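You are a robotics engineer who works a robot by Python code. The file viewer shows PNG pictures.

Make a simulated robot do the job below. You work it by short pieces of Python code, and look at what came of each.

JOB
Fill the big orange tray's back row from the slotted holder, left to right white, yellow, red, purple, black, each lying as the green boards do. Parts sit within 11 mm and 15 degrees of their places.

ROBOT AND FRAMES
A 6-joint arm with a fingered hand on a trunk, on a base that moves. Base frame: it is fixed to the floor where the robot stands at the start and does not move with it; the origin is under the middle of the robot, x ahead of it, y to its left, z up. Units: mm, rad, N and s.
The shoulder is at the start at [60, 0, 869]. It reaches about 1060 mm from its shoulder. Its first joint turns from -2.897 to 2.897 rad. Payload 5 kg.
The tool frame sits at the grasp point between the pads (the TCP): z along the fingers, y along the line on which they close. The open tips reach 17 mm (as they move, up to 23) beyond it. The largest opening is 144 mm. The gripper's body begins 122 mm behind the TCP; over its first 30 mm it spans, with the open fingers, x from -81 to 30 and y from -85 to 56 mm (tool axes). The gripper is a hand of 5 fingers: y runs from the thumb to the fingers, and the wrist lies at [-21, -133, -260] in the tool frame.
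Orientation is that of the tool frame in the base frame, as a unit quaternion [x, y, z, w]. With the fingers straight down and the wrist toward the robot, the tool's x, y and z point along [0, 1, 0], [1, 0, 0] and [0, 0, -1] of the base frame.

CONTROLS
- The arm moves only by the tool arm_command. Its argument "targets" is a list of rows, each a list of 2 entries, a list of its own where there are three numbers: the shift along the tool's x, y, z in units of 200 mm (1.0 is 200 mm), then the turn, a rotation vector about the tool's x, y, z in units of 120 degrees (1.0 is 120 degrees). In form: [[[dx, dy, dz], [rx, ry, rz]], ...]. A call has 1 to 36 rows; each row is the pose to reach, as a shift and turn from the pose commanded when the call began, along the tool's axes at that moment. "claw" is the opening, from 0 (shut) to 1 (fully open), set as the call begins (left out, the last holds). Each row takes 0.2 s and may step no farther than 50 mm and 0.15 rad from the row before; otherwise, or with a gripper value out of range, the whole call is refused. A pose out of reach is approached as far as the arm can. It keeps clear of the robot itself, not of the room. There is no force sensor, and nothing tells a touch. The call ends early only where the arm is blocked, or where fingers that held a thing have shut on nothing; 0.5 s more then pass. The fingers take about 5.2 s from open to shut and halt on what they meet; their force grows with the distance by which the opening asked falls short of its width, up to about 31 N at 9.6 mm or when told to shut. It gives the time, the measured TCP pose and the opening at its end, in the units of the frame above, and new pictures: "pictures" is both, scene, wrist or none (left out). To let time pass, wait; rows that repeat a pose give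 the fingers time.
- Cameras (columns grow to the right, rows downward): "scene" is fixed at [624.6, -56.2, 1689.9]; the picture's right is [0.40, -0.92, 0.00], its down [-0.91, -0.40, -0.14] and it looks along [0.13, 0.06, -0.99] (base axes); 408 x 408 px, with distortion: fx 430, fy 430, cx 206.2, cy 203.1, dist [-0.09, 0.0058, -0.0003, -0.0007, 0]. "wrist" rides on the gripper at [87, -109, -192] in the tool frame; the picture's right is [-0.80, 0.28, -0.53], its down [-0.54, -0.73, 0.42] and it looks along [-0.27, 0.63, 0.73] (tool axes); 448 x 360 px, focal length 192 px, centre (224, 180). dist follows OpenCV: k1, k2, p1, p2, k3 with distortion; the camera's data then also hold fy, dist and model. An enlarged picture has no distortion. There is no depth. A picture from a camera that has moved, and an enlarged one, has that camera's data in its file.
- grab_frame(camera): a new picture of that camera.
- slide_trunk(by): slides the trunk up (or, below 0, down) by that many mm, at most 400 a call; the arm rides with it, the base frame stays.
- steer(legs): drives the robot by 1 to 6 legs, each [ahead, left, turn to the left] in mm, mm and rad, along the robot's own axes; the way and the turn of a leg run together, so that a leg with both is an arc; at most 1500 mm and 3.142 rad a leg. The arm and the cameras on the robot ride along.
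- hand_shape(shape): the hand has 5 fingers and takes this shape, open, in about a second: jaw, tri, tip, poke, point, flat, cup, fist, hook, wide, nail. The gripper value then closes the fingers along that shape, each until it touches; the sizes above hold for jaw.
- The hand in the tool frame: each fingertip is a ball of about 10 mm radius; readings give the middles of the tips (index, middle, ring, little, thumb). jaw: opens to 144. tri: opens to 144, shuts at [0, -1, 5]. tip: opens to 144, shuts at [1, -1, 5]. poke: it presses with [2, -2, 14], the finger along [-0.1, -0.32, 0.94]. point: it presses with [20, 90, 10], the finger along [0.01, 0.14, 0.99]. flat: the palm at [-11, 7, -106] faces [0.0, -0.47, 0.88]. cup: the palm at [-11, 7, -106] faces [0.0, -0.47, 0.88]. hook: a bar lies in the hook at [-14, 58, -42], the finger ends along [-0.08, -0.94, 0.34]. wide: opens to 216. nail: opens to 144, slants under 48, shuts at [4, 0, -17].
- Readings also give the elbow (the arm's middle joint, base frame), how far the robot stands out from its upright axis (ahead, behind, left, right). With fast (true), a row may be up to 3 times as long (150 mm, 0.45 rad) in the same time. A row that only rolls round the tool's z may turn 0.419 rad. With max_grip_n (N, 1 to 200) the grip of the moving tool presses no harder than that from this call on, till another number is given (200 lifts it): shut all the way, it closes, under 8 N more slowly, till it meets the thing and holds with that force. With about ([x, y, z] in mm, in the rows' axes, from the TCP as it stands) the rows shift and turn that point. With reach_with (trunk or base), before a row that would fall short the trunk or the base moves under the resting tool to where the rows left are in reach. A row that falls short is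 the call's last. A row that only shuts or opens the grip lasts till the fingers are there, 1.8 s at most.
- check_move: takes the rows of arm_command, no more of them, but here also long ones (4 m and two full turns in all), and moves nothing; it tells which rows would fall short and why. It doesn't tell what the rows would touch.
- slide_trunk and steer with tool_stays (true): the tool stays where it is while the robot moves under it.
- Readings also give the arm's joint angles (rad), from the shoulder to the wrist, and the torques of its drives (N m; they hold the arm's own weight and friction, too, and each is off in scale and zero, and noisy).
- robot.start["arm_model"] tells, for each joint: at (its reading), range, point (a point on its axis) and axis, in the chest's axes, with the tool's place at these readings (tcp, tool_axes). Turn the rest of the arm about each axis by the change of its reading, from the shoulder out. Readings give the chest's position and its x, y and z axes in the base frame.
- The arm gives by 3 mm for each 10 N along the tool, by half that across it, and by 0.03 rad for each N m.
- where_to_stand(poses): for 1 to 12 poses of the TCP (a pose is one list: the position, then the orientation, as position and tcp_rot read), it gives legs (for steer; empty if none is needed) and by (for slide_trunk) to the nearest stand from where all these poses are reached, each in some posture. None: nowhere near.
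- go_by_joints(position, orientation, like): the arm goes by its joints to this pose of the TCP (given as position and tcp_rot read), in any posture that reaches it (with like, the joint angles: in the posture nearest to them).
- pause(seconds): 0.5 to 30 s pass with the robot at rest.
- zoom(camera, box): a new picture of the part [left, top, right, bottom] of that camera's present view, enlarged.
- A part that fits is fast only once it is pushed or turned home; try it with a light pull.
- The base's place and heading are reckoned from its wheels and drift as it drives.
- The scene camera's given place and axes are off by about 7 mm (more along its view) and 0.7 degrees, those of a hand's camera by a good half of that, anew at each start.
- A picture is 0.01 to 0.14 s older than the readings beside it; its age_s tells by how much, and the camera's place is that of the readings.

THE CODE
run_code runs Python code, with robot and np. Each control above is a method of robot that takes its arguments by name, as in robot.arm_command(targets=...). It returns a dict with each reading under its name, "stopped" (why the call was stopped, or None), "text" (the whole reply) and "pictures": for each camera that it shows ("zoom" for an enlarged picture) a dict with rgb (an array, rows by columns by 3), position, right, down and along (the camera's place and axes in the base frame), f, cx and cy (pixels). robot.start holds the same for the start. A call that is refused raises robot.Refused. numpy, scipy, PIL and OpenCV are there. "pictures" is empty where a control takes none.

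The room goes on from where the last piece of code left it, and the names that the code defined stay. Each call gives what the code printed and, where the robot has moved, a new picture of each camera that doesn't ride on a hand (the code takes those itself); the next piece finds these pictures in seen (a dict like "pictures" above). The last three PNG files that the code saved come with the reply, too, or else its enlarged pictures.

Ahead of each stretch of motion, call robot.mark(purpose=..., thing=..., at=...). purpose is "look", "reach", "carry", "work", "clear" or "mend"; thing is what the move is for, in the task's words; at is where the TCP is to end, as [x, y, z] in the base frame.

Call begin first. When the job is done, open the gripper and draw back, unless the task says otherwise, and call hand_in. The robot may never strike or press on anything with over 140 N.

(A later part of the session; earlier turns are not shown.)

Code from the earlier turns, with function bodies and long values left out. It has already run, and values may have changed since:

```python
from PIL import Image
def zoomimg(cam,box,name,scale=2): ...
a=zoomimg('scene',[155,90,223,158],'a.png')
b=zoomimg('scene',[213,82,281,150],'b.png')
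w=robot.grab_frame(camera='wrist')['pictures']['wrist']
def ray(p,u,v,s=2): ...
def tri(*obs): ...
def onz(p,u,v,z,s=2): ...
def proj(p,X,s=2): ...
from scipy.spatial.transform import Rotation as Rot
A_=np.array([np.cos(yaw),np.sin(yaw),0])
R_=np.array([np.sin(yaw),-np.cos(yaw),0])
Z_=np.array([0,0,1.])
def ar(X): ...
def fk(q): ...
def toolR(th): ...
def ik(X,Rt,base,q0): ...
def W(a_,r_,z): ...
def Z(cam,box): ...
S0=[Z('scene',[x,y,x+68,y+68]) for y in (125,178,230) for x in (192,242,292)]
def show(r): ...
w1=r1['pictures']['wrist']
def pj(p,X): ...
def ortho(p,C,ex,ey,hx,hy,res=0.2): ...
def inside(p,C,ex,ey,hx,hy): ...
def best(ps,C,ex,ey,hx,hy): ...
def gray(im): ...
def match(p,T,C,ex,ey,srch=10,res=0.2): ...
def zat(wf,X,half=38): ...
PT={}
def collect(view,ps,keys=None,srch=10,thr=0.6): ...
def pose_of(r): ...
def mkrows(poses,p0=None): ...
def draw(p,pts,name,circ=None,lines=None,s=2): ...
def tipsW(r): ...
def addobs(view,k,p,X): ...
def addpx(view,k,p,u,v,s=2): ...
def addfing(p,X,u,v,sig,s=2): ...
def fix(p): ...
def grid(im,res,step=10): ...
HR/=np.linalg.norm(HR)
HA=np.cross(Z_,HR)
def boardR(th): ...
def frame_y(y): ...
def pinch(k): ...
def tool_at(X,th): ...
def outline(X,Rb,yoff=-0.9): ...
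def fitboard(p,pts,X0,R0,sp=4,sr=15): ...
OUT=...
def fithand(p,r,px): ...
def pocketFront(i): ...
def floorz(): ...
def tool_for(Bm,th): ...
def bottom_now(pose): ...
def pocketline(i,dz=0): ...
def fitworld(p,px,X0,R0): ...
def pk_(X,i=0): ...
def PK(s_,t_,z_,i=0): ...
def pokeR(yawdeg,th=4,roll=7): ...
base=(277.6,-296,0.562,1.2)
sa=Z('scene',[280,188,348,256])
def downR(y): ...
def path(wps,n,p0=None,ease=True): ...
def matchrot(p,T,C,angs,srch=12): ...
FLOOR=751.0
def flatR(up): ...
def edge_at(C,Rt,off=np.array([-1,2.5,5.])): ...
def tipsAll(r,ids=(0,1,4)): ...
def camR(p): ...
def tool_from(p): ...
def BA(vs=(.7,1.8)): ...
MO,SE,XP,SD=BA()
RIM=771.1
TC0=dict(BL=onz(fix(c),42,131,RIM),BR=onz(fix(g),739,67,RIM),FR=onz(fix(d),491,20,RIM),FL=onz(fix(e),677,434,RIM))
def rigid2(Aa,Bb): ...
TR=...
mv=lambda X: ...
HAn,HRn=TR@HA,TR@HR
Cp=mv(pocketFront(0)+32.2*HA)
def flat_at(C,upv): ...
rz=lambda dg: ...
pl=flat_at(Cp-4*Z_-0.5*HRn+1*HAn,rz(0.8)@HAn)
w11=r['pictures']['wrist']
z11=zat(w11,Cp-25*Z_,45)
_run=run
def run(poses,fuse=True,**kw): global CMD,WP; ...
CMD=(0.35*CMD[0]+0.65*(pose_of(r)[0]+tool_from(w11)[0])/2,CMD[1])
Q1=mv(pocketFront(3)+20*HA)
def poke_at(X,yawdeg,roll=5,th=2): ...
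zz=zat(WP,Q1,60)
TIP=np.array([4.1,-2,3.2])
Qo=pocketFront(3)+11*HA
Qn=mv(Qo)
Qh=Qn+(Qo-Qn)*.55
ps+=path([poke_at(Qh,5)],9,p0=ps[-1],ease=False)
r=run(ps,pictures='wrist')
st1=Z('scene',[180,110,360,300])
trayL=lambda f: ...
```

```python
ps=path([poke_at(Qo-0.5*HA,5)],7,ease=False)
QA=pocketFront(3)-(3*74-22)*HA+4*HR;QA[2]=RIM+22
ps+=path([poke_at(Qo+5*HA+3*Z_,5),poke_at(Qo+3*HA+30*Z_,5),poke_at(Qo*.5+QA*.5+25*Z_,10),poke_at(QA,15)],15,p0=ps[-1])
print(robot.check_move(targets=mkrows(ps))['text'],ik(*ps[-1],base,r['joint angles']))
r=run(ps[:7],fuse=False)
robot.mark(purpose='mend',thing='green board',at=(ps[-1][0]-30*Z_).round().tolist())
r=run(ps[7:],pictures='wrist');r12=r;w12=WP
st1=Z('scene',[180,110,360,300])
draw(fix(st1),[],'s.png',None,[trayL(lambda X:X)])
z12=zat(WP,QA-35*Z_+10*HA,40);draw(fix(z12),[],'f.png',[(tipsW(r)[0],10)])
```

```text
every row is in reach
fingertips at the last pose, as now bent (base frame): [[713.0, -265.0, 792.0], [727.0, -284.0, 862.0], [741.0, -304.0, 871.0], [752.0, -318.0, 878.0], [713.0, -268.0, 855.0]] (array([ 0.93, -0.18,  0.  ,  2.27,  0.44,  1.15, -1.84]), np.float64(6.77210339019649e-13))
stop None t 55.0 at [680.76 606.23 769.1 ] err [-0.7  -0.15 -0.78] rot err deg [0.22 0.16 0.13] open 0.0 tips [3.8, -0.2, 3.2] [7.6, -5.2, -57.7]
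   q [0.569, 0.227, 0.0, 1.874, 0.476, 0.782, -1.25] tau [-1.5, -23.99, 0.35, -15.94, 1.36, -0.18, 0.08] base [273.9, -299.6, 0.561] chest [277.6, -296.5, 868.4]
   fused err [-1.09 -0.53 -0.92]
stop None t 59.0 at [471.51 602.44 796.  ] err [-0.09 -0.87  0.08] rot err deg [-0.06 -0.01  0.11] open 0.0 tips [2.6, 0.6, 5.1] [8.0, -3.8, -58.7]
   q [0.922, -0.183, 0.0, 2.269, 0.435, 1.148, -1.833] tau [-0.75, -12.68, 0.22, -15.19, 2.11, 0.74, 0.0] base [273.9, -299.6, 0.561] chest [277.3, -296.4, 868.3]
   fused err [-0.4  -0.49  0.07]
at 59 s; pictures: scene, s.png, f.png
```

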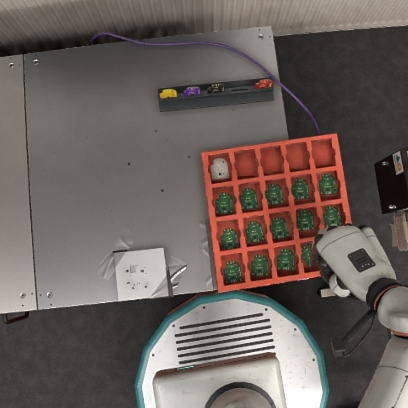

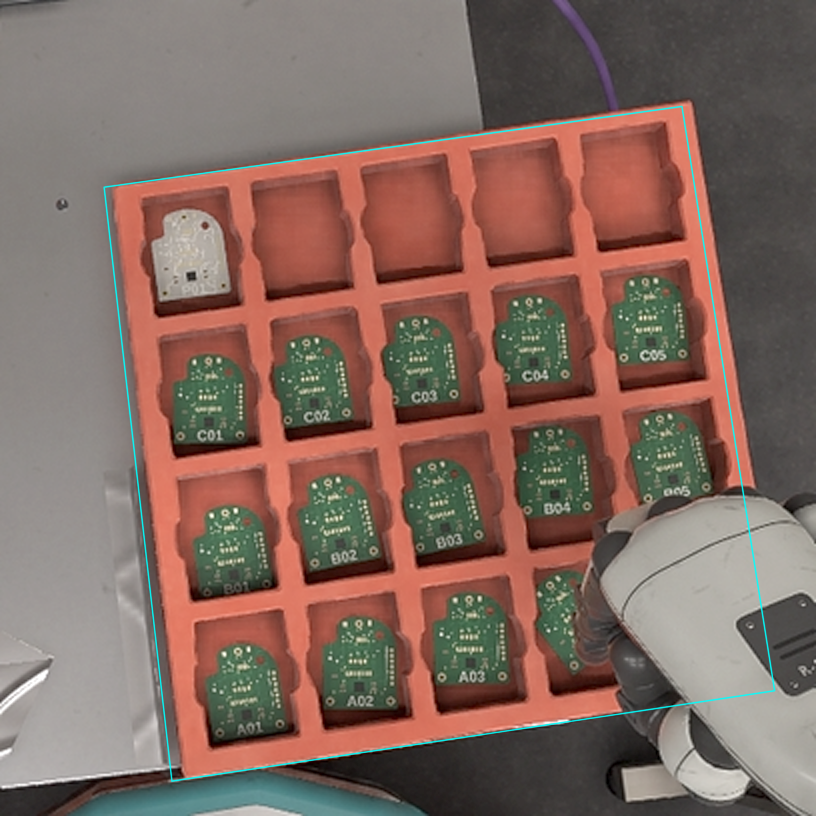

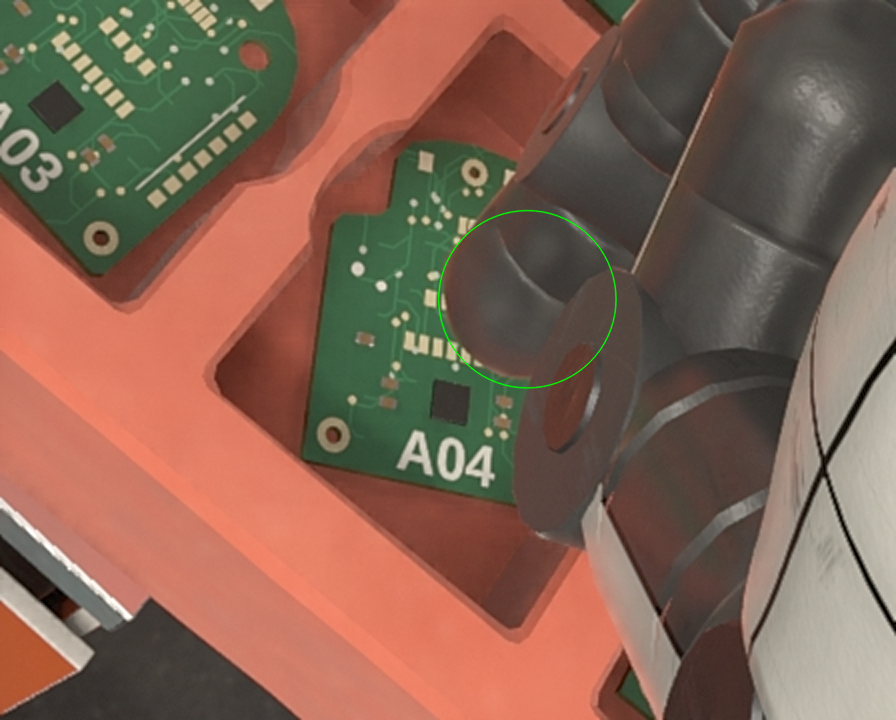

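```python
f12=fix(z12)
FLc,FRc,BLc=onz(f12,203,376,RIM),onz(f12,518,645,RIM),onz(f12,502,17,RIM)
print(ar(FLc),ar(FRc),ar(BLc))
O4=(FLc+FRc)/2;A4=(BLc-FLc)/np.linalg.norm(BLc-FLc);R4_=np.cross(A4,Z_)
px=dict(ringL=(333,435),ringT=(474,173),c1=(365,338),c2=(390,383),c3=(388,403),dot=(358,268),padL=(426,162),cTL=(432,379),cBL=(429,419),TL=(332,218))
Xb,Rb=fitworld(f12,px,O4+45*A4-18*Z_,flatR(rz(30)@A4))
p4=lambda X:np.array([(X-O4)@A4,(X-O4)@R4_,X[2]-FLOOR])
for uv,X in zip(OUT,outline(Xb,Rb,0)): print(uv,p4(X))
Tg,Lg=onz(f12,474,173,752.8),onz(f12,333,435,752.8);print(np.linalg.norm(Tg-Lg),np.hypot(15.5,39.35),p4(Tg),p4(Lg))
dd=p4(Tg)-p4(Lg);print('yaw',np.degrees(np.arctan2(15.5,39.35)-np.arctan2(dd[1],dd[0])))
print('tip',p4(tipsW(r)[0]),p4(tool_from(WP)[0]+tool_from(WP)[1]@r['fingertips'][0]))
```

```text
[448.61 577.62 771.1 ] [448.24 624.85 771.1 ] [513.11 579.8  771.1 ]
cost 2.111448742692164 sd [1.66 0.61 2.75 1.55 0.59 1.87]
normal [0.02 0.04 1.  ] up [ 0.88 -0.47  0.  ]
[-18.9 -38.3] [ 7.4  -6.57  2.3 ]
[ 18.9 -38.3] [26.19 26.17  0.45]
[18.9 -6. ] [54.21 10.1   0.48]
[17.5 -1.5] [57.41  6.65  0.55]
[14.  3.] [59.58  1.38  0.73]
[9.  6.5] [60.13 -4.69  0.97]
[4.  8.5] [ 59.38 -10.02   1.22]
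[0. 9.] [ 57.82 -13.74   1.42]
[-4.   8.7] [ 55.58 -17.05   1.61]
[-9.   7.3] [ 51.88 -20.69   1.86]
[-10.9   4.6] [ 48.59 -20.99   1.95]
[-11.3  -2.9] [ 41.89 -17.6    1.96]
[-13.2  -4.8] [ 39.29 -18.3    2.05]
[-17.5  -5.2] [ 36.81 -21.83   2.26]
[-18.9  -6.5] [ 34.99 -22.4    2.33]
[-18.9 -38.3] [ 7.4  -6.57  2.3 ]
42.212677666046744 42.292700315775534 [ 54.84 -11.51   1.8 ] [13.11 -5.15  1.8 ]
yaw 30.155900418569818
tip [22.85 -2.63 40.13] [22.21 -1.86 40.12]
at 59 s; pictures: none, as the robot has not moved
```

```python
TIP=np.array([2.8,0.4,4.8])
def P4(s_,t_,z_):
    X=O4+s_*A4+t_*R4_;X[2]=FLOOR+z_;return X
robot.mark(purpose='mend',thing='green board',at=poke_at(P4(17,-11.3,10.3),-10)[0].round().tolist())
r=run([poke_at(P4(21,-0.5,z_),15) for z_ in (34,25,18,14,12,10.3)],pictures='wrist')
z13=zat(WP,P4(28,0,5),40);draw(fix(z13),[],'f.png',[(tipsW(r)[0],10)],[outline(Xb,Rb)]);print(p4(tipsW(r)[0]))
```

```text
stop None t 60.6 at [470.84 603.91 767.1 ] err [ 1.01 -0.72  1.25] rot err deg [0.09 0.06 0.11] open 0.0 tips [3.4, -1.0, 4.1] [8.0, -3.8, -58.7]
   q [0.932, -0.141, 0.0, 2.309, 0.494, 1.086, -1.887] tau [-1.47, -12.53, 0.21, -13.88, 1.48, 0.64, 0.01] base [273.9, -299.6, 0.561] chest [277.3, -296.4, 868.4]
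   fused err [ 0.15 -0.53  0.98]
[20.5  -1.42 12.32]
at 61 s; pictures: scene, f.png
```

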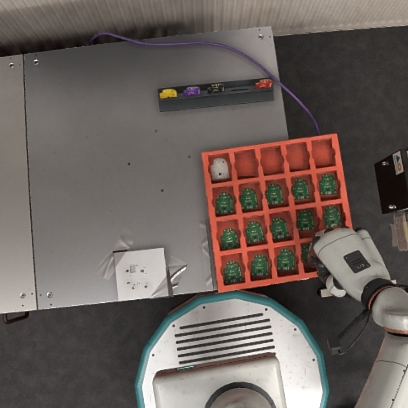

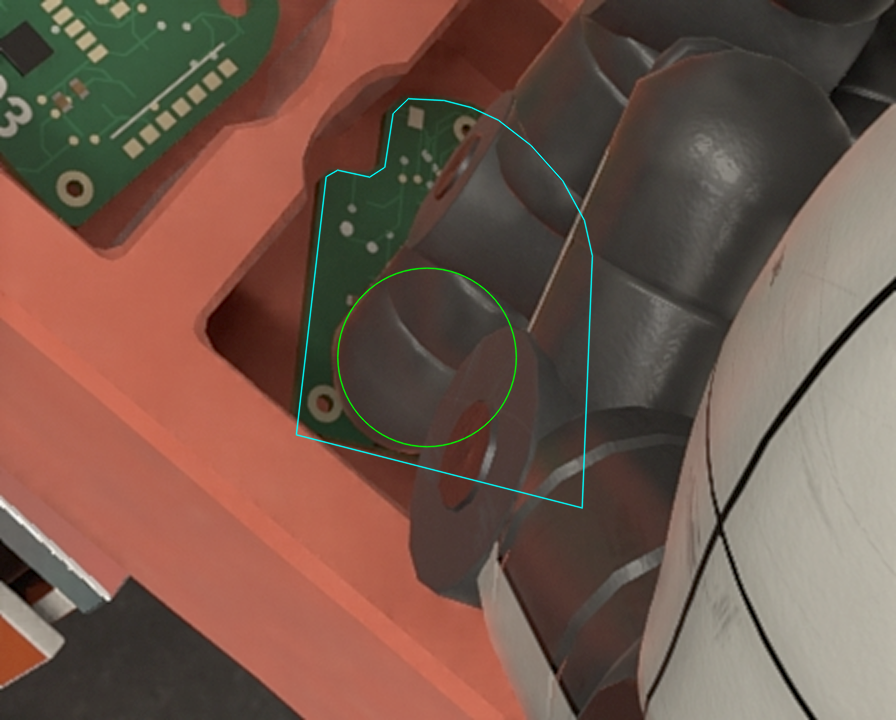

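```python
TIP=np.array([3.2,-0.6,4.8])
ps=[poke_at(P4(21,-0.8,9.6),15)]
ps+=path([poke_at(P4(18.7,-6,9.6),4),poke_at(P4(17.5,-11,9.6),-7)],10,p0=ps[-1],ease=False)
r=run(ps,pictures='wrist',fuse=False)
z13=zat(WP,P4(28,0,5),40);draw(fix(z13),[],'f.png',[(tipsW(r)[0],10)],[outline(Xb,Rb)]);print(p4(tipsW(r)[0]))
```

```text
stop None t 63.2 at [467.36 595.44 769.3 ] err [0.81 0.92 4.23] rot err deg [-0.13 -0.    0.  ] open 0.0 tips [2.8, 2.5, 4.7] [8.0, -3.8, -58.7]
   q [0.855, -0.3, 0.0, 2.438, 0.504, 0.805, -1.361] tau [-0.97, -7.47, 0.41, -11.58, 0.82, -0.02, -0.13] base [273.9, -299.6, 0.561] chest [276.9, -296.5, 868.4]
   fused err [0.62 1.1  3.43]
[21.38 -9.34 13.76]
at 64 s; pictures: scene, f.png
```

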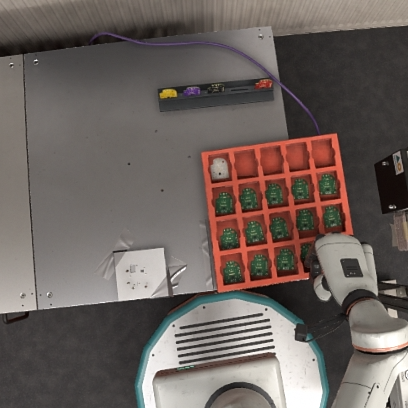

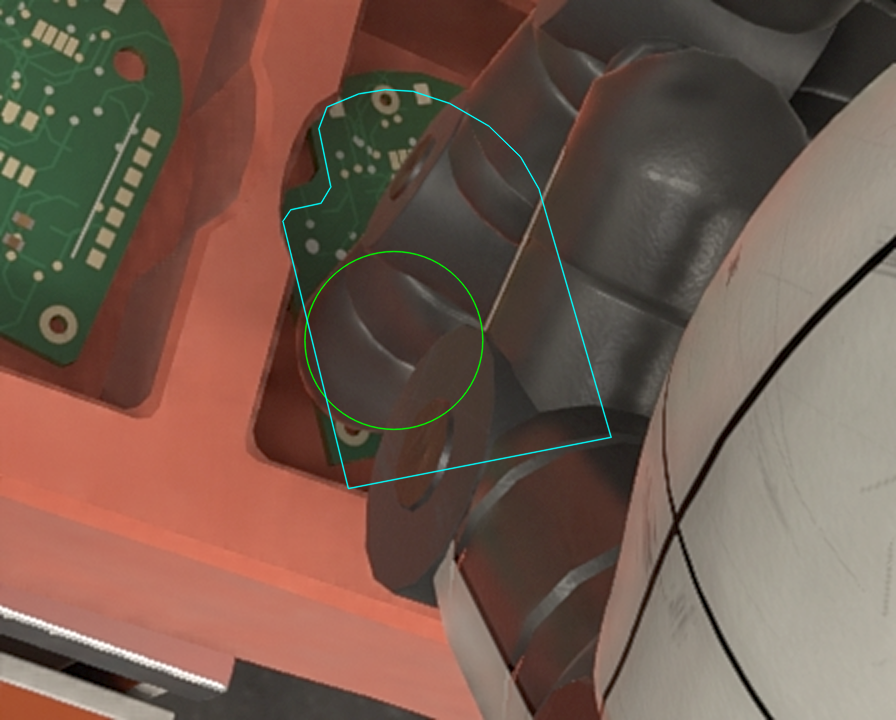

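```python
f13=fix(z13)
print('FL corner',p4(onz(f13,246,455,RIM)))
for k,uv in dict(ringT=(386,100),ringL=(353,429),dot=(312,246),padR=(422,94),BL=(331,466)).items(): print(k,p4(onz(f13,*uv,752.8)))
dd=p4(onz(f13,386,100,752.8))-p4(onz(f13,353,429,752.8));print('yaw',np.degrees(np.arctan2(15.5,39.35)-np.arctan2(dd[1],dd[0])),np.linalg.norm(dd))
st2=Z('scene',[180,110,360,300])
Image.fromarray(np.hstack([draw(st1,[],None)[500:816,150:700],draw(st2,[],None)[500:816,150:700]])).save('s.png')
z14=zat(WP,P4(28,-5,15),85);draw(fix(z14),[],'f.png')
```

```text
FL corner [  0.37 -24.71  20.1 ]
ringT [ 56.78 -13.01   1.8 ]
ringL [14.75 -7.06  1.8 ]
dot [ 34.18 -17.54   1.8 ]
padR [59.75 -8.51  1.8 ]
BL [ 9.66 -8.61  1.8 ]
yaw 29.551836034734215 42.45142042722015
at 64 s; pictures: s.png, f.png
```

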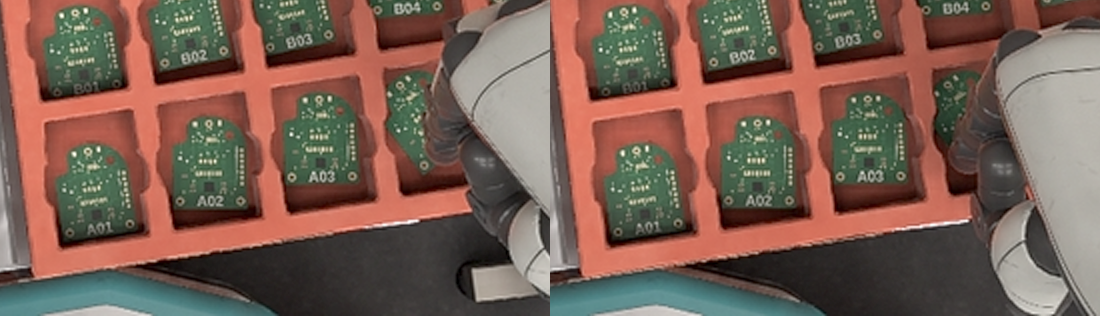

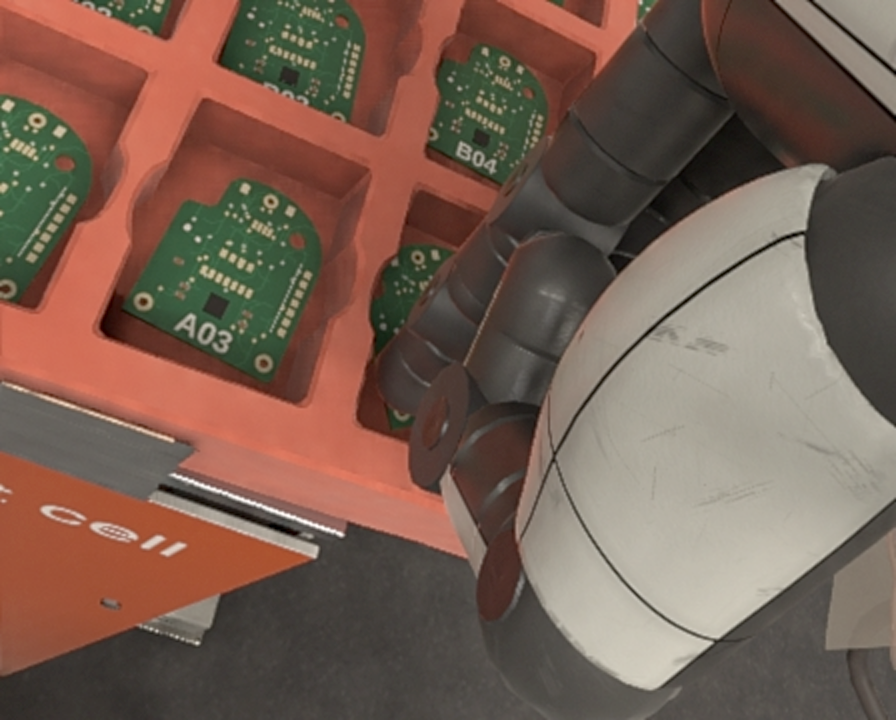

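```python
TIP=np.array([2.8,2.0,4.7])
r=run(path([poke_at(P4(20,-9,16),-7),poke_at(P4(15,8,16),-7),poke_at(P4(13,10.5,14),-7)],7),pictures='wrist')
def tipest(r): return p4(tipsW(r)[0]),p4(tool_from(WP)[0]+tool_from(WP)[1]@r['fingertips'][0])
print(tipest(r))
pl4=[P4(0,-23.6,20.1),P4(0,23.6,20.1),P4(64.5,23.6,20.1),P4(64.5,-23.6,20.1),P4(0,-23.6,20.1)]
pl4=[FLc,FRc,FRc+64.5*A4,BLc,FLc]
z13=zat(WP,P4(28,0,5),40);draw(fix(z13),[],'f.png',[(tipsW(r)[0],10)],[outline(Xb,Rb),pl4])
```

```text
stop None t 65.8 at [458.22 616.46 770.3 ] err [-0.59  1.4   0.77] rot err deg [ 0.03  0.03 -0.15] open 0.0 tips [4.0, 1.2, 3.7] [8.0, -3.8, -58.7]
   q [0.915, -0.269, 0.0, 2.407, 0.499, 0.846, -1.429] tau [-1.41, -11.23, -0.06, -16.21, 1.47, -0.08, 0.05] base [273.9, -299.6, 0.561] chest [277.2, -296.4, 868.3]
   fused err [-0.14  1.13  0.93]
(array([11.83, 10.73, 15.91]), array([12.7 , 10.15, 16.22]))
at 66 s; pictures: scene, f.png
```

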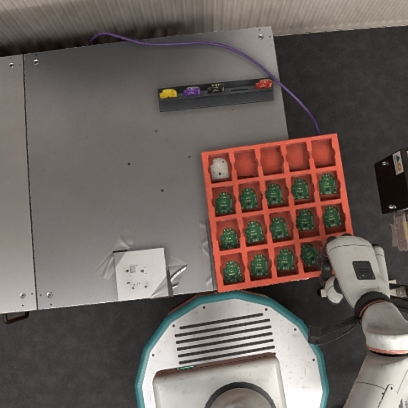

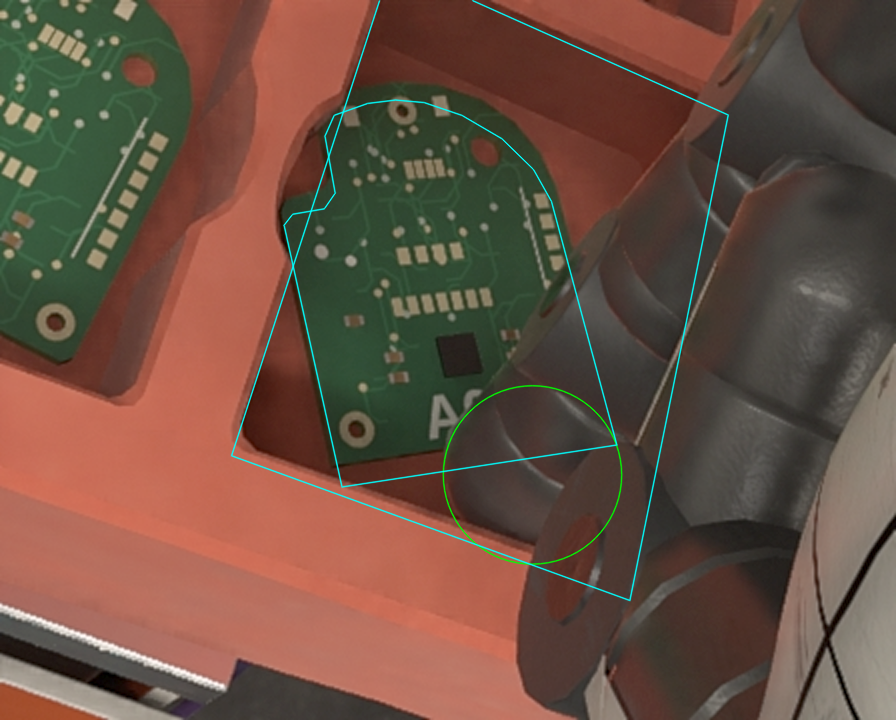

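```python
Pq,Rq=CMD
rel=lambda ds,dt,dz:(Pq+ds*A4+dt*R4_+dz*Z_,Rq)
r=run([rel(.3,0,-3),rel(.6,0,-5.3),rel(.6,-1.5,-5.5),rel(.6,-4,-5.5),rel(.5,-7,-5.5),rel(.2,-10,-5.5),rel(-.1,-13,-5.5)],pictures='wrist',fuse=False)
print(tipest(r))
z13=zat(WP,P4(28,0,5),40);draw(fix(z13),[],'f.png',[(tipsW(r)[0],10)],[outline(Xb,Rb),pl4])
```

```text
stop None t 67.7 at [459.59 603.7  766.1 ] err [0.54 0.9  1.47] rot err deg [-0.13 -0.   -0.09] open 0.0 tips [3.4, -1.4, 3.6] [8.2, -5.1, -58.5]
   q [0.89, -0.291, 0.0, 2.436, 0.51, 0.819, -1.405] tau [-1.33, -9.76, 0.08, -13.12, 1.36, 0.69, 0.11] base [273.9, -299.6, 0.561] chest [277.1, -296.5, 868.3]
   fused err [0.64 1.1  1.21]
(array([10.14, -1.76, 11.87]), array([10.34, -1.37, 11.36]))
at 68 s; pictures: scene, f.png
```

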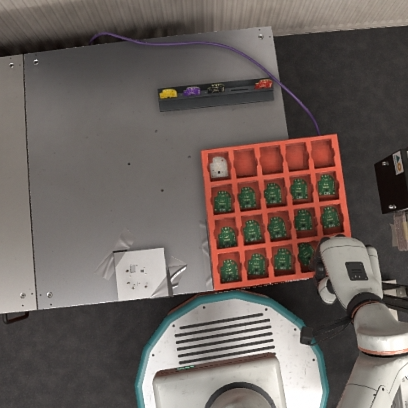

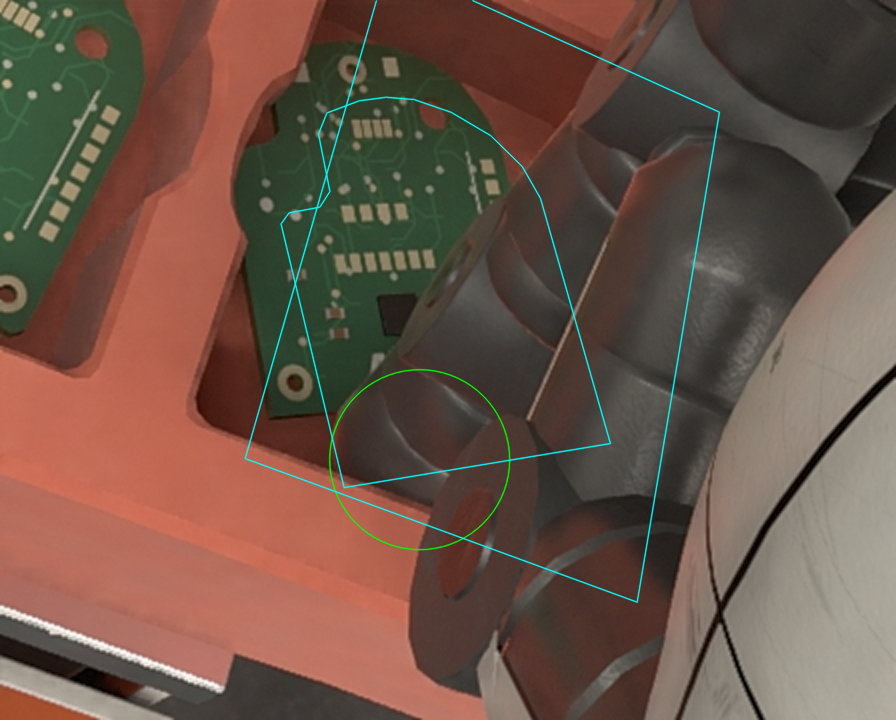

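```python
f13=fix(z13)
FLn=onz(f13,186,414,RIM);print('FL corner',p4(FLn),p4(onz(f13,321,0,RIM)))
for k,uv in dict(ringT=(352,69),ringL=(295,382),dot=(266,204),padR=(390,67),BL=(273,417)).items(): print(k,p4(onz(f13,*uv,752.8))-p4(FLn)+[0,-23.6,20.1])
dd=p4(onz(f13,352,69,752.8))-p4(onz(f13,295,382,752.8));print('yaw',np.degrees(np.arctan2(15.5,39.35)-np.arctan2(dd[1],dd[0])),np.linalg.norm(dd))
st2=Z('scene',[180,110,360,300]);draw(fix(st2),[],'s.png',None,[trayL(lambda X:X)])
C4=mv(pocketFront(3)-(3*74-32)*HA)
i1=grid(ortho(fix(sa),np.r_[C4[:2],752.8],TR@HR,-TR@HA,32,38,0.125),.125)
i2=grid(ortho(fix(sa),np.r_[C4[:2],RIM],TR@HR,-TR@HA,32,38,0.125),.125)
Image.fromarray(np.hstack([i1,i2])).save('o.png')
```

```text
FL corner [  1.47 -30.88  20.1 ] [ 54.86 -29.99  20.1 ]
ringT [ 58.38 -11.49   1.8 ]
ringL [16.2  -7.68  1.8 ]
dot [ 35.93 -17.08   1.8 ]
padR [61.05 -6.74  1.8 ]
BL [11.21 -9.08  1.8 ]
yaw 26.65807559242927 42.35349357979303
at 68 s; pictures: s.png, o.png
```

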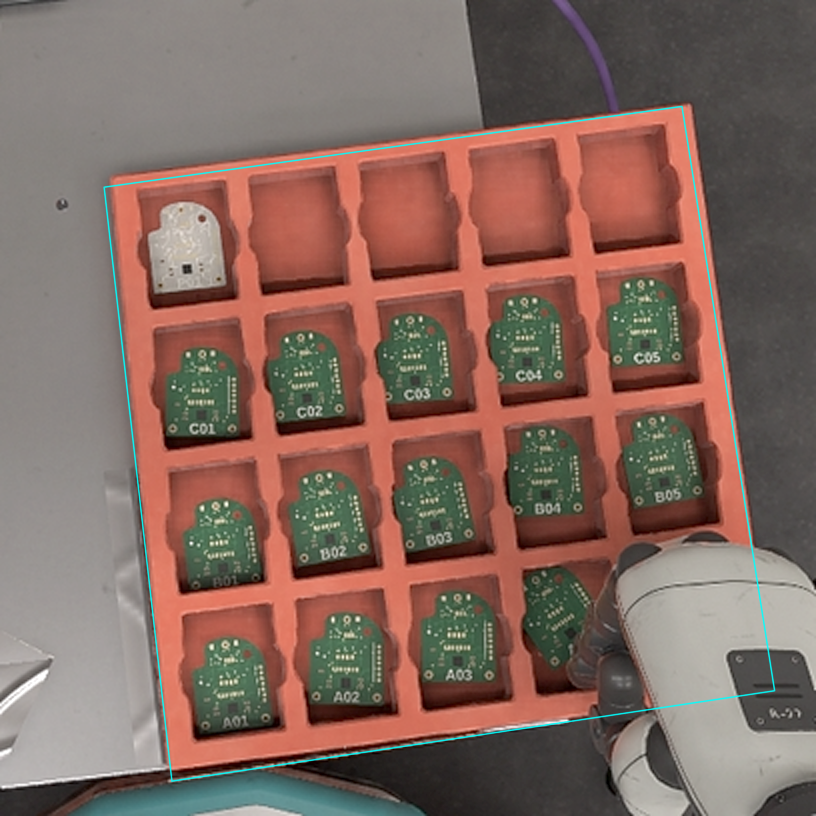

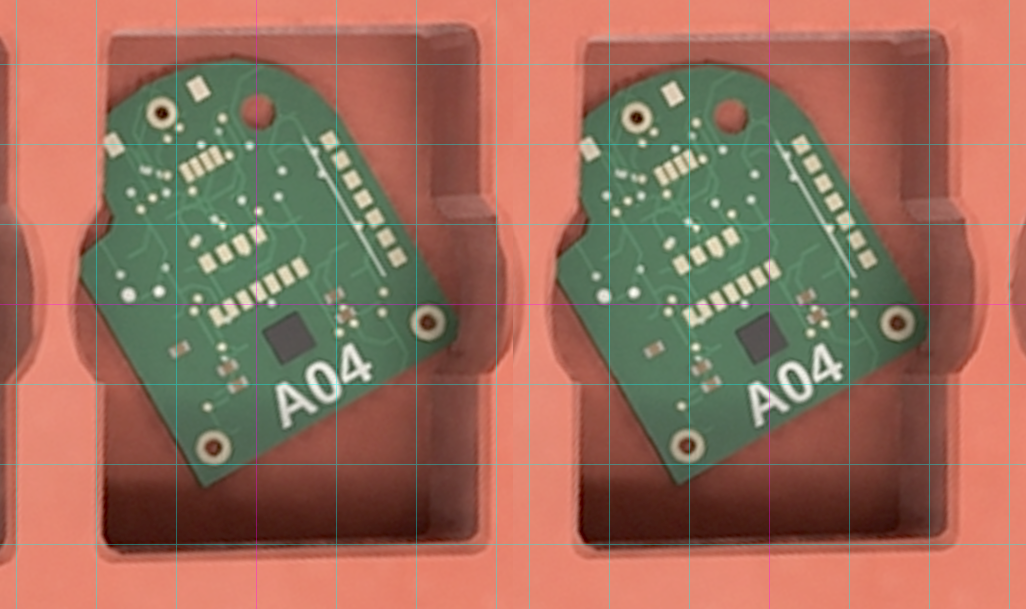

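```python
ps=[rel(0.5,-12.5,-2),rel(3,-12,1),rel(12,-11,2),rel(20,-10.4,1),rel(22,-10.4,-2),rel(22,-10.4,-4)]
ps+=[rel(22-16*u,-10.4-10.3*u,-4.1) for u in np.linspace(0,1,9)[1:]]
r=run(ps,pictures='wrist',fuse=False)
print(tipest(r))
z13=zat(WP,P4(28,-7,5),40);draw(fix(z13),[],'f.png',[(tipsW(r)[0],10)],[[X+1.5*A4-7.3*R4_ for X in pl4]])
```

```text
stop None t 70.8 at [467.36 596.38 769.2 ] err [1.95 1.07 3.17] rot err deg [-0.39  0.03 -0.01] open 0.0 tips [2.6, 4.0, 5.3] [8.3, -5.5, -58.6]
   q [0.859, -0.3, 0.0, 2.438, 0.508, 0.805, -1.367] tau [-1.6, -7.3, 0.37, -10.3, 0.36, -0.05, -0.17] base [273.9, -299.6, 0.561] chest [277.0, -296.4, 868.4]
   fused err [1.72 1.03 2.66]
(array([22.89, -8.08, 13.  ]), array([22.43, -8.16, 11.98]))
at 71 s; pictures: scene, f.png
```

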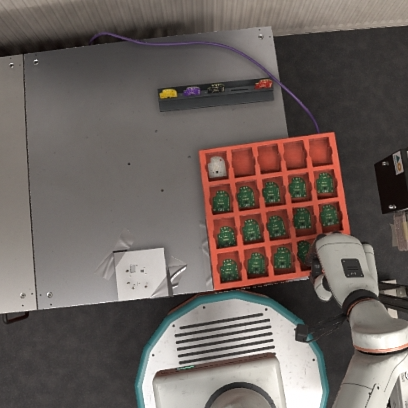

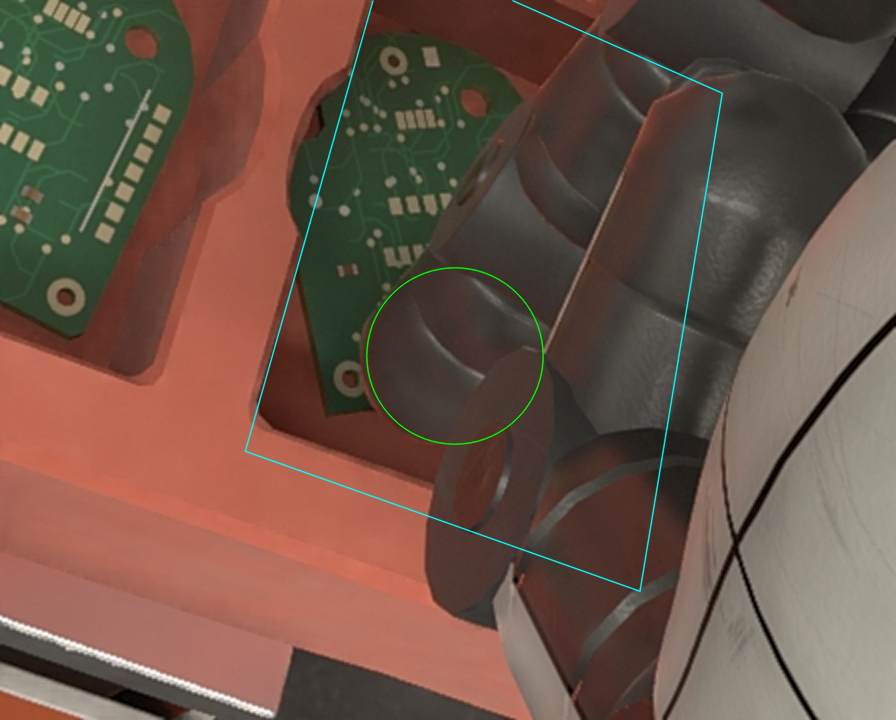

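```python
f13=fix(z13)
FLn=onz(f13,249,416,RIM);print('FL corner',p4(FLn),p4(onz(f13,371,0,RIM)))
for k,uv in dict(ringT=(393,61),ringL=(351,378),dot=(316,201),padR=(431,57),BL=(329,414)).items(): print(k,p4(onz(f13,*uv,752.8))-p4(FLn)+[0,-23.6,20.1])
dd=p4(onz(f13,393,61,752.8))-p4(onz(f13,351,378,752.8));print('yaw',np.degrees(np.arctan2(15.5,39.35)-np.arctan2(dd[1],dd[0])),np.linalg.norm(dd))
print(np.degrees(np.arctan2(A4[1],A4[0])),np.degrees(np.arctan2(HA[1],HA[0])))
i1=grid(ortho(fix(best(S0,PT['A4'],R_,-A_,20,20)),XP['A4'],R4_,-A4,32,38,0.125),.125)
i2=grid(ortho(f13,XP['A4'],R4_,-A4,32,38,0.125),.125)
Image.fromarray(np.hstack([i1,i2])).save('o.png')
```

```text
FL corner [  4.51 -31.49  20.1 ] [ 57.33 -31.09  20.1 ]
ringT [ 57.89 -12.88   1.8 ]
ringL [16.12 -7.72  1.8 ]
dot [ 35.45 -17.6    1.8 ]
padR [60.78 -8.12  1.8 ]
BL [11.03 -9.2   1.8 ]
yaw 28.53881461946353 42.091886208543094
29.569983469173163 29.698904523600063
at 71 s; pictures: o.png
```

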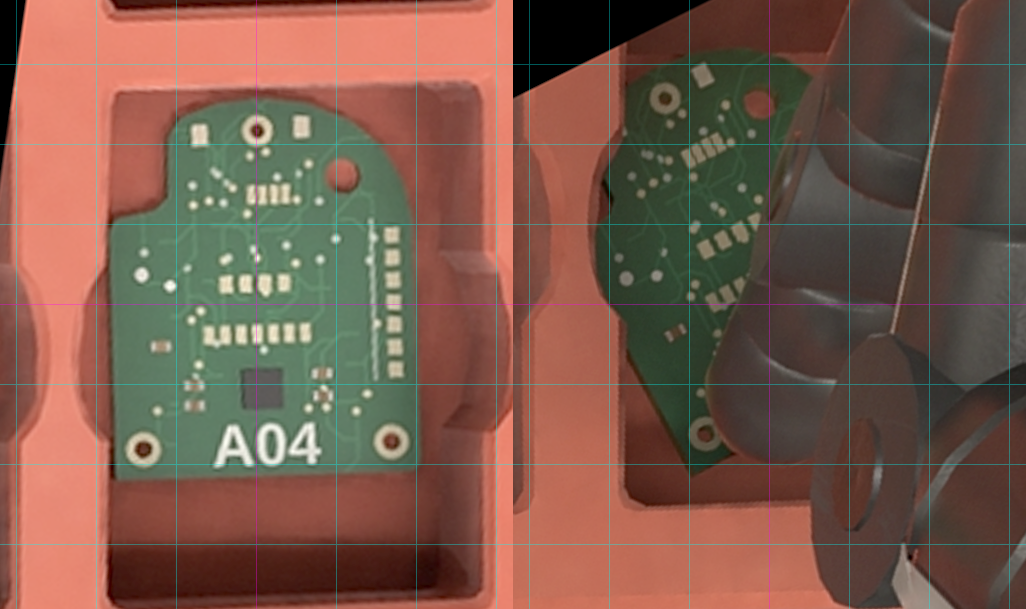

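```python
O4=O4+4.5*A4-7.9*R4_;pl4=[X+4.5*A4-7.9*R4_ for X in pl4]
TIP=np.array([3.2,1.0,4.4])
Rp=rz(32)@boardR(-29)@Rot.from_euler('y',5,degrees=True).as_matrix();print(ar(Rp@[.1,.32,-.94]))
pad_at=lambda X:(X-Rp@TIP,Rp)
for X in (P4(32,7,22),P4(18,-3,11)):
    q,er=ik(*pad_at(X),base,r['joint angles']);print(q,er,'wrist',ar(pad_at(X)[0]+Rp@[-21,-133,-260]),'cam',ar(pad_at(X)[0]+Rp@[87,-109,-192]))
ps=path([(CMD[0]+9*Z_,CMD[1]),pad_at(P4(31,5,24))],12)
print(robot.check_move(targets=mkrows(ps+[pad_at(P4(32,7,11)),pad_at(P4(18,-3,11))]))['text'])
print(tri((fix(w1),563,520),(fix(w),563,520))[1])
wv=robot.grab_frame(camera='wrist')['pictures']['wrist'];draw(wv,[],'w.png')
```

```text
[-0.16  0.07  0.98]
[ 1.18  0.16  0.    2.24  0.64  1.67 -2.83] 2.9431046389393863e-13 wrist [297.88 764.99 936.56] cam [283.36 642.09 897.18]
[ 1.2   0.15  0.    2.29  0.63  1.67 -2.87] 1.958469160478951e-11 wrist [284.22 754.52 925.56] cam [269.71 631.63 886.18]
every row is in reach
fingertips at the last pose, as now bent (base frame): [[712.0, -256.0, 761.0], [712.0, -302.0, 819.0], [729.0, -321.0, 824.0], [742.0, -334.0, 830.0], [695.0, -289.0, 814.0]]
[83.4, 83.4]
at 71 s; pictures: scene, w.png
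```

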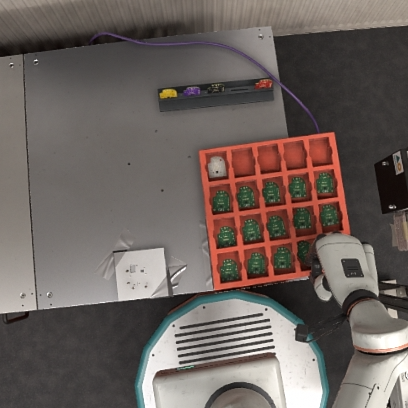

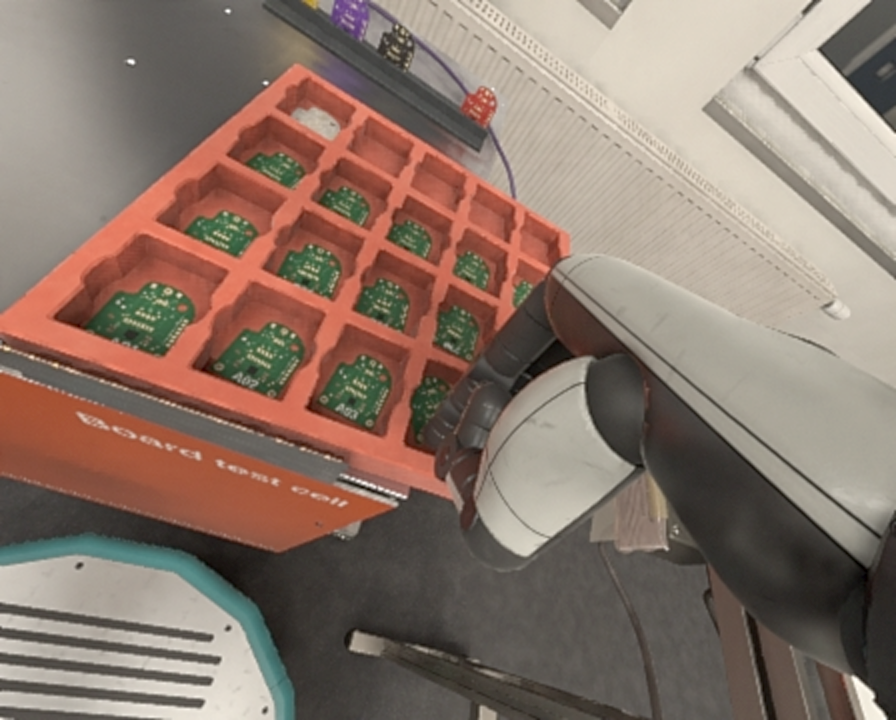

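```python
Rp=rz(27)@boardR(-27)@Rot.from_euler('y',3,degrees=True).as_matrix();print(ar(Rp@[.1,.32,-.94]))
q,er=ik(*pad_at(P4(18,-3,11)),base,r['joint angles']);pts=fk(q)[2]@rz(np.degrees(base[2])).T+[base[0],base[1],868];print(q,er,[ar(x) for x in pts[3:]])
assert pts[3:,2].min()>925
ps=path([(CMD[0]+9*Z_,CMD[1]),pad_at(P4(31,5,24))],12)+[pad_at(P4(31.5,6.5,20)),pad_at(P4(32,7,18))]
r=run(ps,pictures='wrist');print(tipest(r))
z13=zat(WP,P4(28,0,10),45);draw(fix(z13),[],'f.png',[(tipsW(r)[0],10)],[pl4])
```

```text
[-0.15  0.02  0.99]
[ 1.21  0.05  0.    2.38  0.73  1.55 -2.81] 2.1621711051596715e-13 [array([ 162.48,  449.99, 1219.54]), array([ 204.62,  557.63, 1145.86]), array([271.27, 727.5 , 934.95]), array([326.93, 698.17, 904.34])]
Traceback (most recent call last):
  File "code54", line 4, in <module>
    assert pts[3:,2].min()>925
           ^^^^^^^^^^^^^^^^^^^
AssertionError
at 71 s; pictures: none, as the robot has not moved
```

```python
ps=path([(CMD[0]+9*Z_,CMD[1]),pad_at(P4(31,5,24))],12)+[pad_at(P4(31.5,6.5,20)),pad_at(P4(32,7,18))]
r=run(ps,pictures='wrist');print(tipest(r))
z13=zat(WP,P4(28,0,10),45);draw(fix(z13),[],'f.png',[(tipsW(r)[0],10)],[pl4])
```

```text
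stop None t 74.0 at [484.6  605.77 769.3 ] err [ 0.74 -0.09 -3.01] rot err deg [0.01 0.02 0.16] open 0.0 tips [3.3, 1.5, 4.2] [8.3, -5.5, -58.6]
   q [1.183, 0.075, 0.0, 2.332, 0.749, 1.539, -2.773] tau [-0.65, -16.42, 0.53, -10.87, 2.39, 2.63, 0.04] base [273.9, -299.6, 0.561] chest [277.4, -296.7, 868.3]
   fused err [ 0.66  0.87 -2.88]
(array([33.02,  6.64, 15.4 ]), array([32.92,  8.58, 15.67]))
at 74 s; pictures: scene, f.png
```

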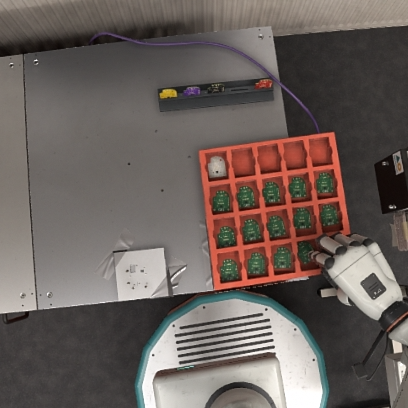

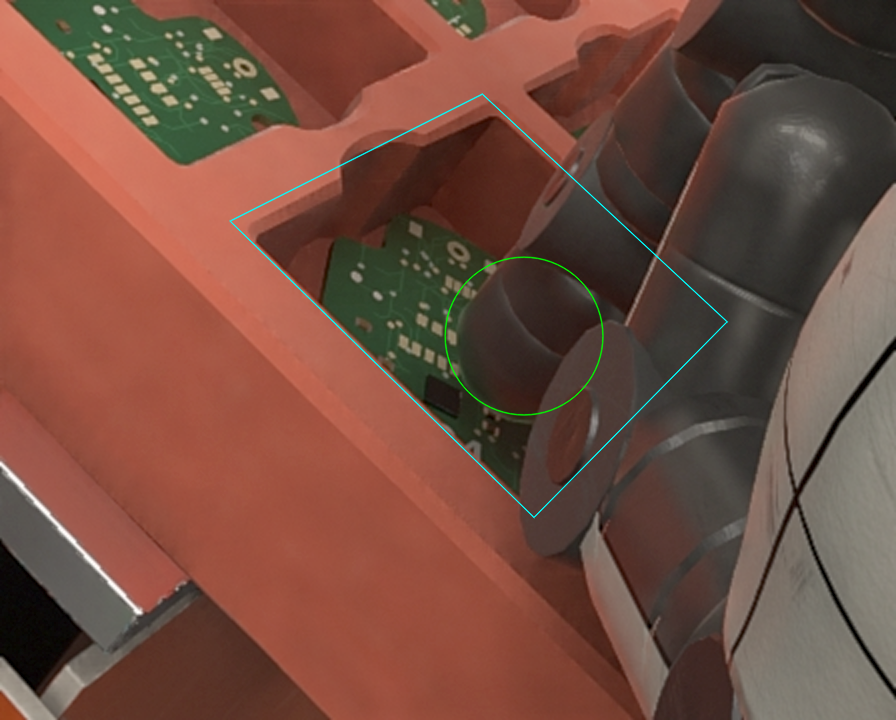

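```python
Pq,Rq=CMD
ps=[rel(-.5,0,-2.5),rel(-1,-.3,-4.1)]+[rel(-1-12.5*u,-.3-9.5*u,-4.2) for u in np.linspace(0,1,9)[1:]]
r=run(ps,pictures='wrist',fuse=False);print(tipest(r))
z13=zat(WP,P4(28,0,10),45);draw(fix(z13),[],'f.png',[(tipsW(r)[0],10)],[pl4])
st2=Z('scene',[270,220,338,288]);draw(fix(st2),[],'s.png',None,[pl4])
```

```text
stop None t 76.4 at [471.14 595.76 767.3 ] err [ 0.02 -0.42  1.06] rot err deg [0.01 0.02 0.16] open 0.0 tips [3.3, 1.5, 4.2] [8.3, -5.5, -58.6]
   q [1.206, 0.045, 0.0, 2.379, 0.733, 1.55, -2.8] tau [-0.89, -14.88, 0.06, -11.55, 2.17, 2.8, 0.06] base [273.9, -299.6, 0.561] chest [277.3, -296.6, 868.3]
   fused err [-0.88 -0.03  0.45]
(array([19.24, -2.9 , 13.4 ]), array([17.46, -2.08, 12.18]))
at 76 s; pictures: scene, f.png, s.png
```

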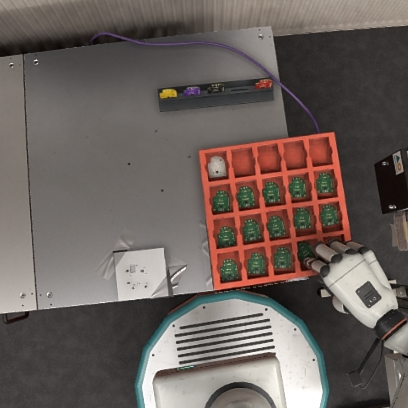

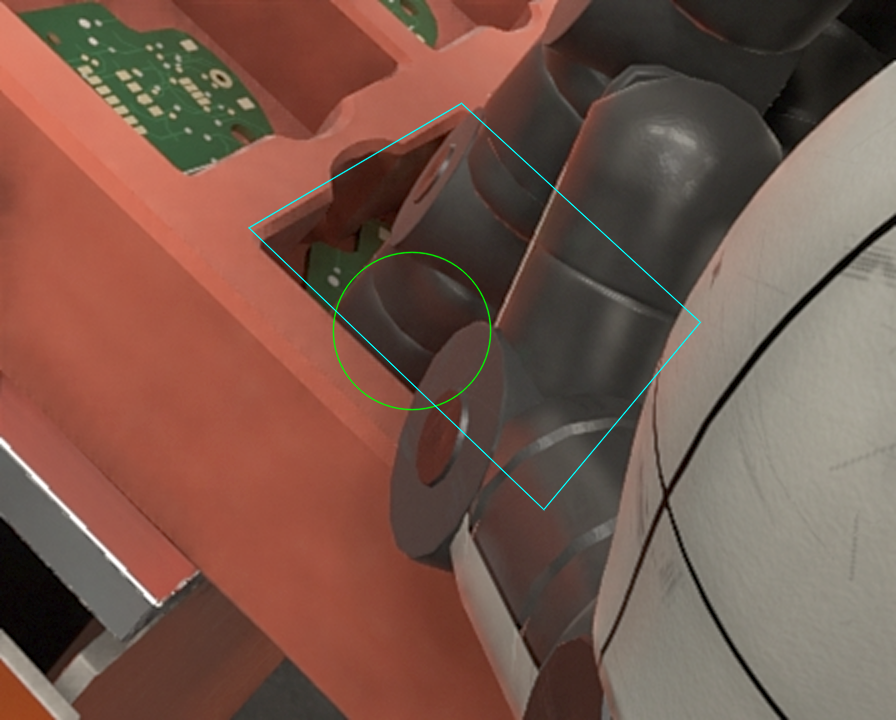

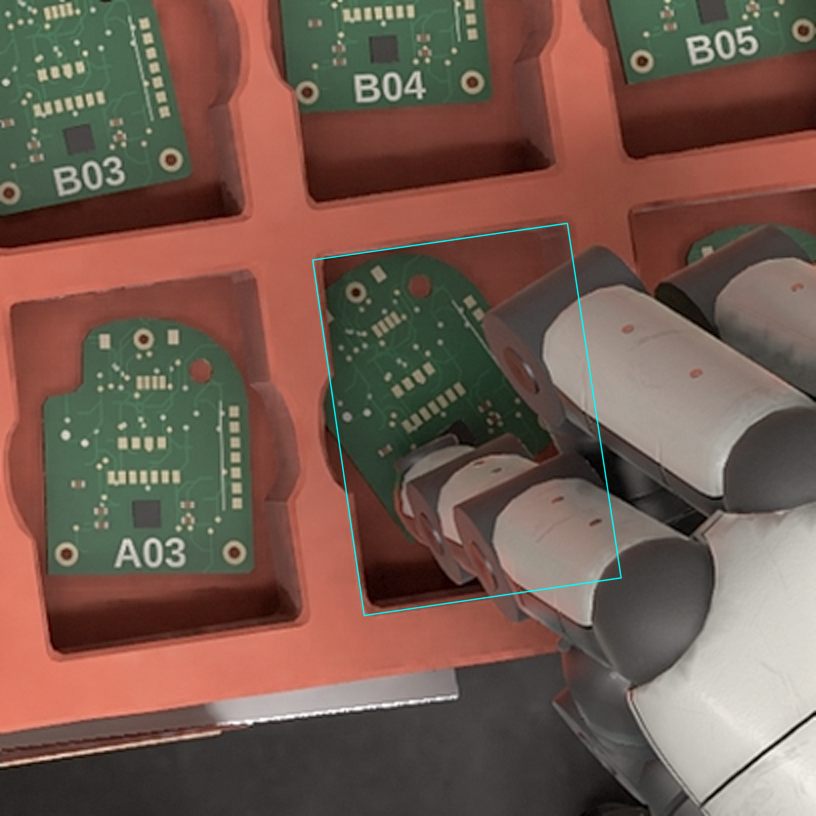

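```python
Pq,Rq=CMD
ps=[rel(3,2,1),rel(8,5.5,1),rel(10,6.5,-1),rel(9.5,6.2,-2.2)]+[rel(9.5-12*u,6.2-9.5*u,-2.3) for u in np.linspace(0,1,9)[1:]]
r=run(ps,pictures='wrist',fuse=False);print(tipest(r))
st2=Z('scene',[270,220,338,288]);draw(fix(st2),[],'s.png',None,[pl4])
```

```text
stop None t 79.1 at [469.06 590.74 764.9 ] err [ 0.33 -2.06  0.96] rot err deg [0.01 0.02 0.16] open 0.0 tips [2.9, -0.3, 4.8] [8.3, -5.5, -58.6]
   q [1.204, 0.04, 0.0, 2.393, 0.74, 1.545, -2.805] tau [-0.86, -15.29, 0.09, -10.42, 2.09, 2.61, 0.16] base [273.9, -299.6, 0.561] chest [277.3, -296.6, 868.3]
   fused err [-0.1  -1.74  0.4 ]
(array([15.98, -6.93,  9.63]), array([15.16, -6.26,  8.52]))
at 79 s; pictures: scene, s.png
```

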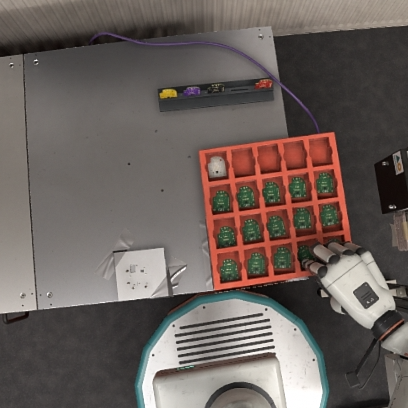

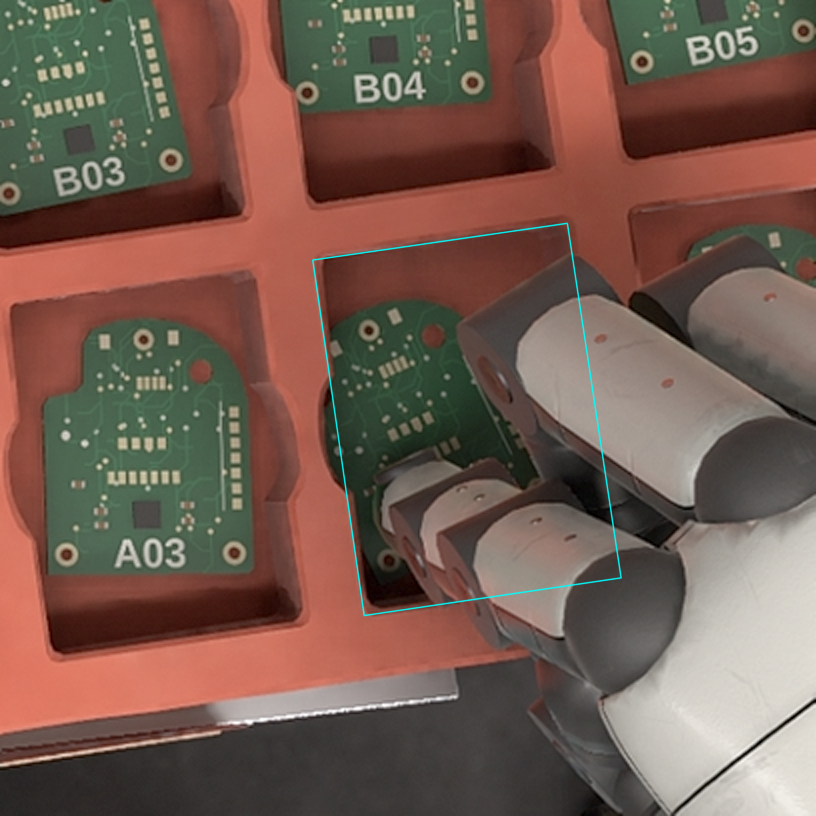

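```python
Pq,Rq=CMD
r=run([rel(-1.8*u,-4.7*u,0.2) for u in np.linspace(0,1,5)[1:]],pictures='wrist',fuse=False);print(tipest(r))
st2=Z('scene',[270,220,338,288]);draw(fix(st2),[],'s.png',None,[pl4])
sh=Z('scene',[150,50,290,190]);draw(fix(sh),[],'f.png',None,[[onz(fix(a),85,606,744),onz(fix(b),763,550,744),onz(fix(b),726,276,744),onz(fix(a),55,326,744),onz(fix(a),85,606,744)]])
```

```text
stop None t 80.4 at [466.74 585.91 765.2 ] err [-0.35 -2.13  1.06] rot err deg [ 0.12 -0.04  0.26] open 0.0 tips [2.8, 1.0, 3.7] [8.3, -5.5, -58.6]
   q [1.204, 0.024, 0.0, 2.407, 0.738, 1.545, -2.803] tau [-0.65, -13.55, 0.06, -11.04, 2.19, 2.8, 0.05] base [273.9, -299.6, 0.561] chest [277.3, -296.6, 868.3]
   fused err [-0.33 -1.89  1.24]
(array([ 14.16, -11.83,  11.49]), array([ 14.21, -11.35,  11.85]))
at 80 s; pictures: scene, s.png, f.png
```

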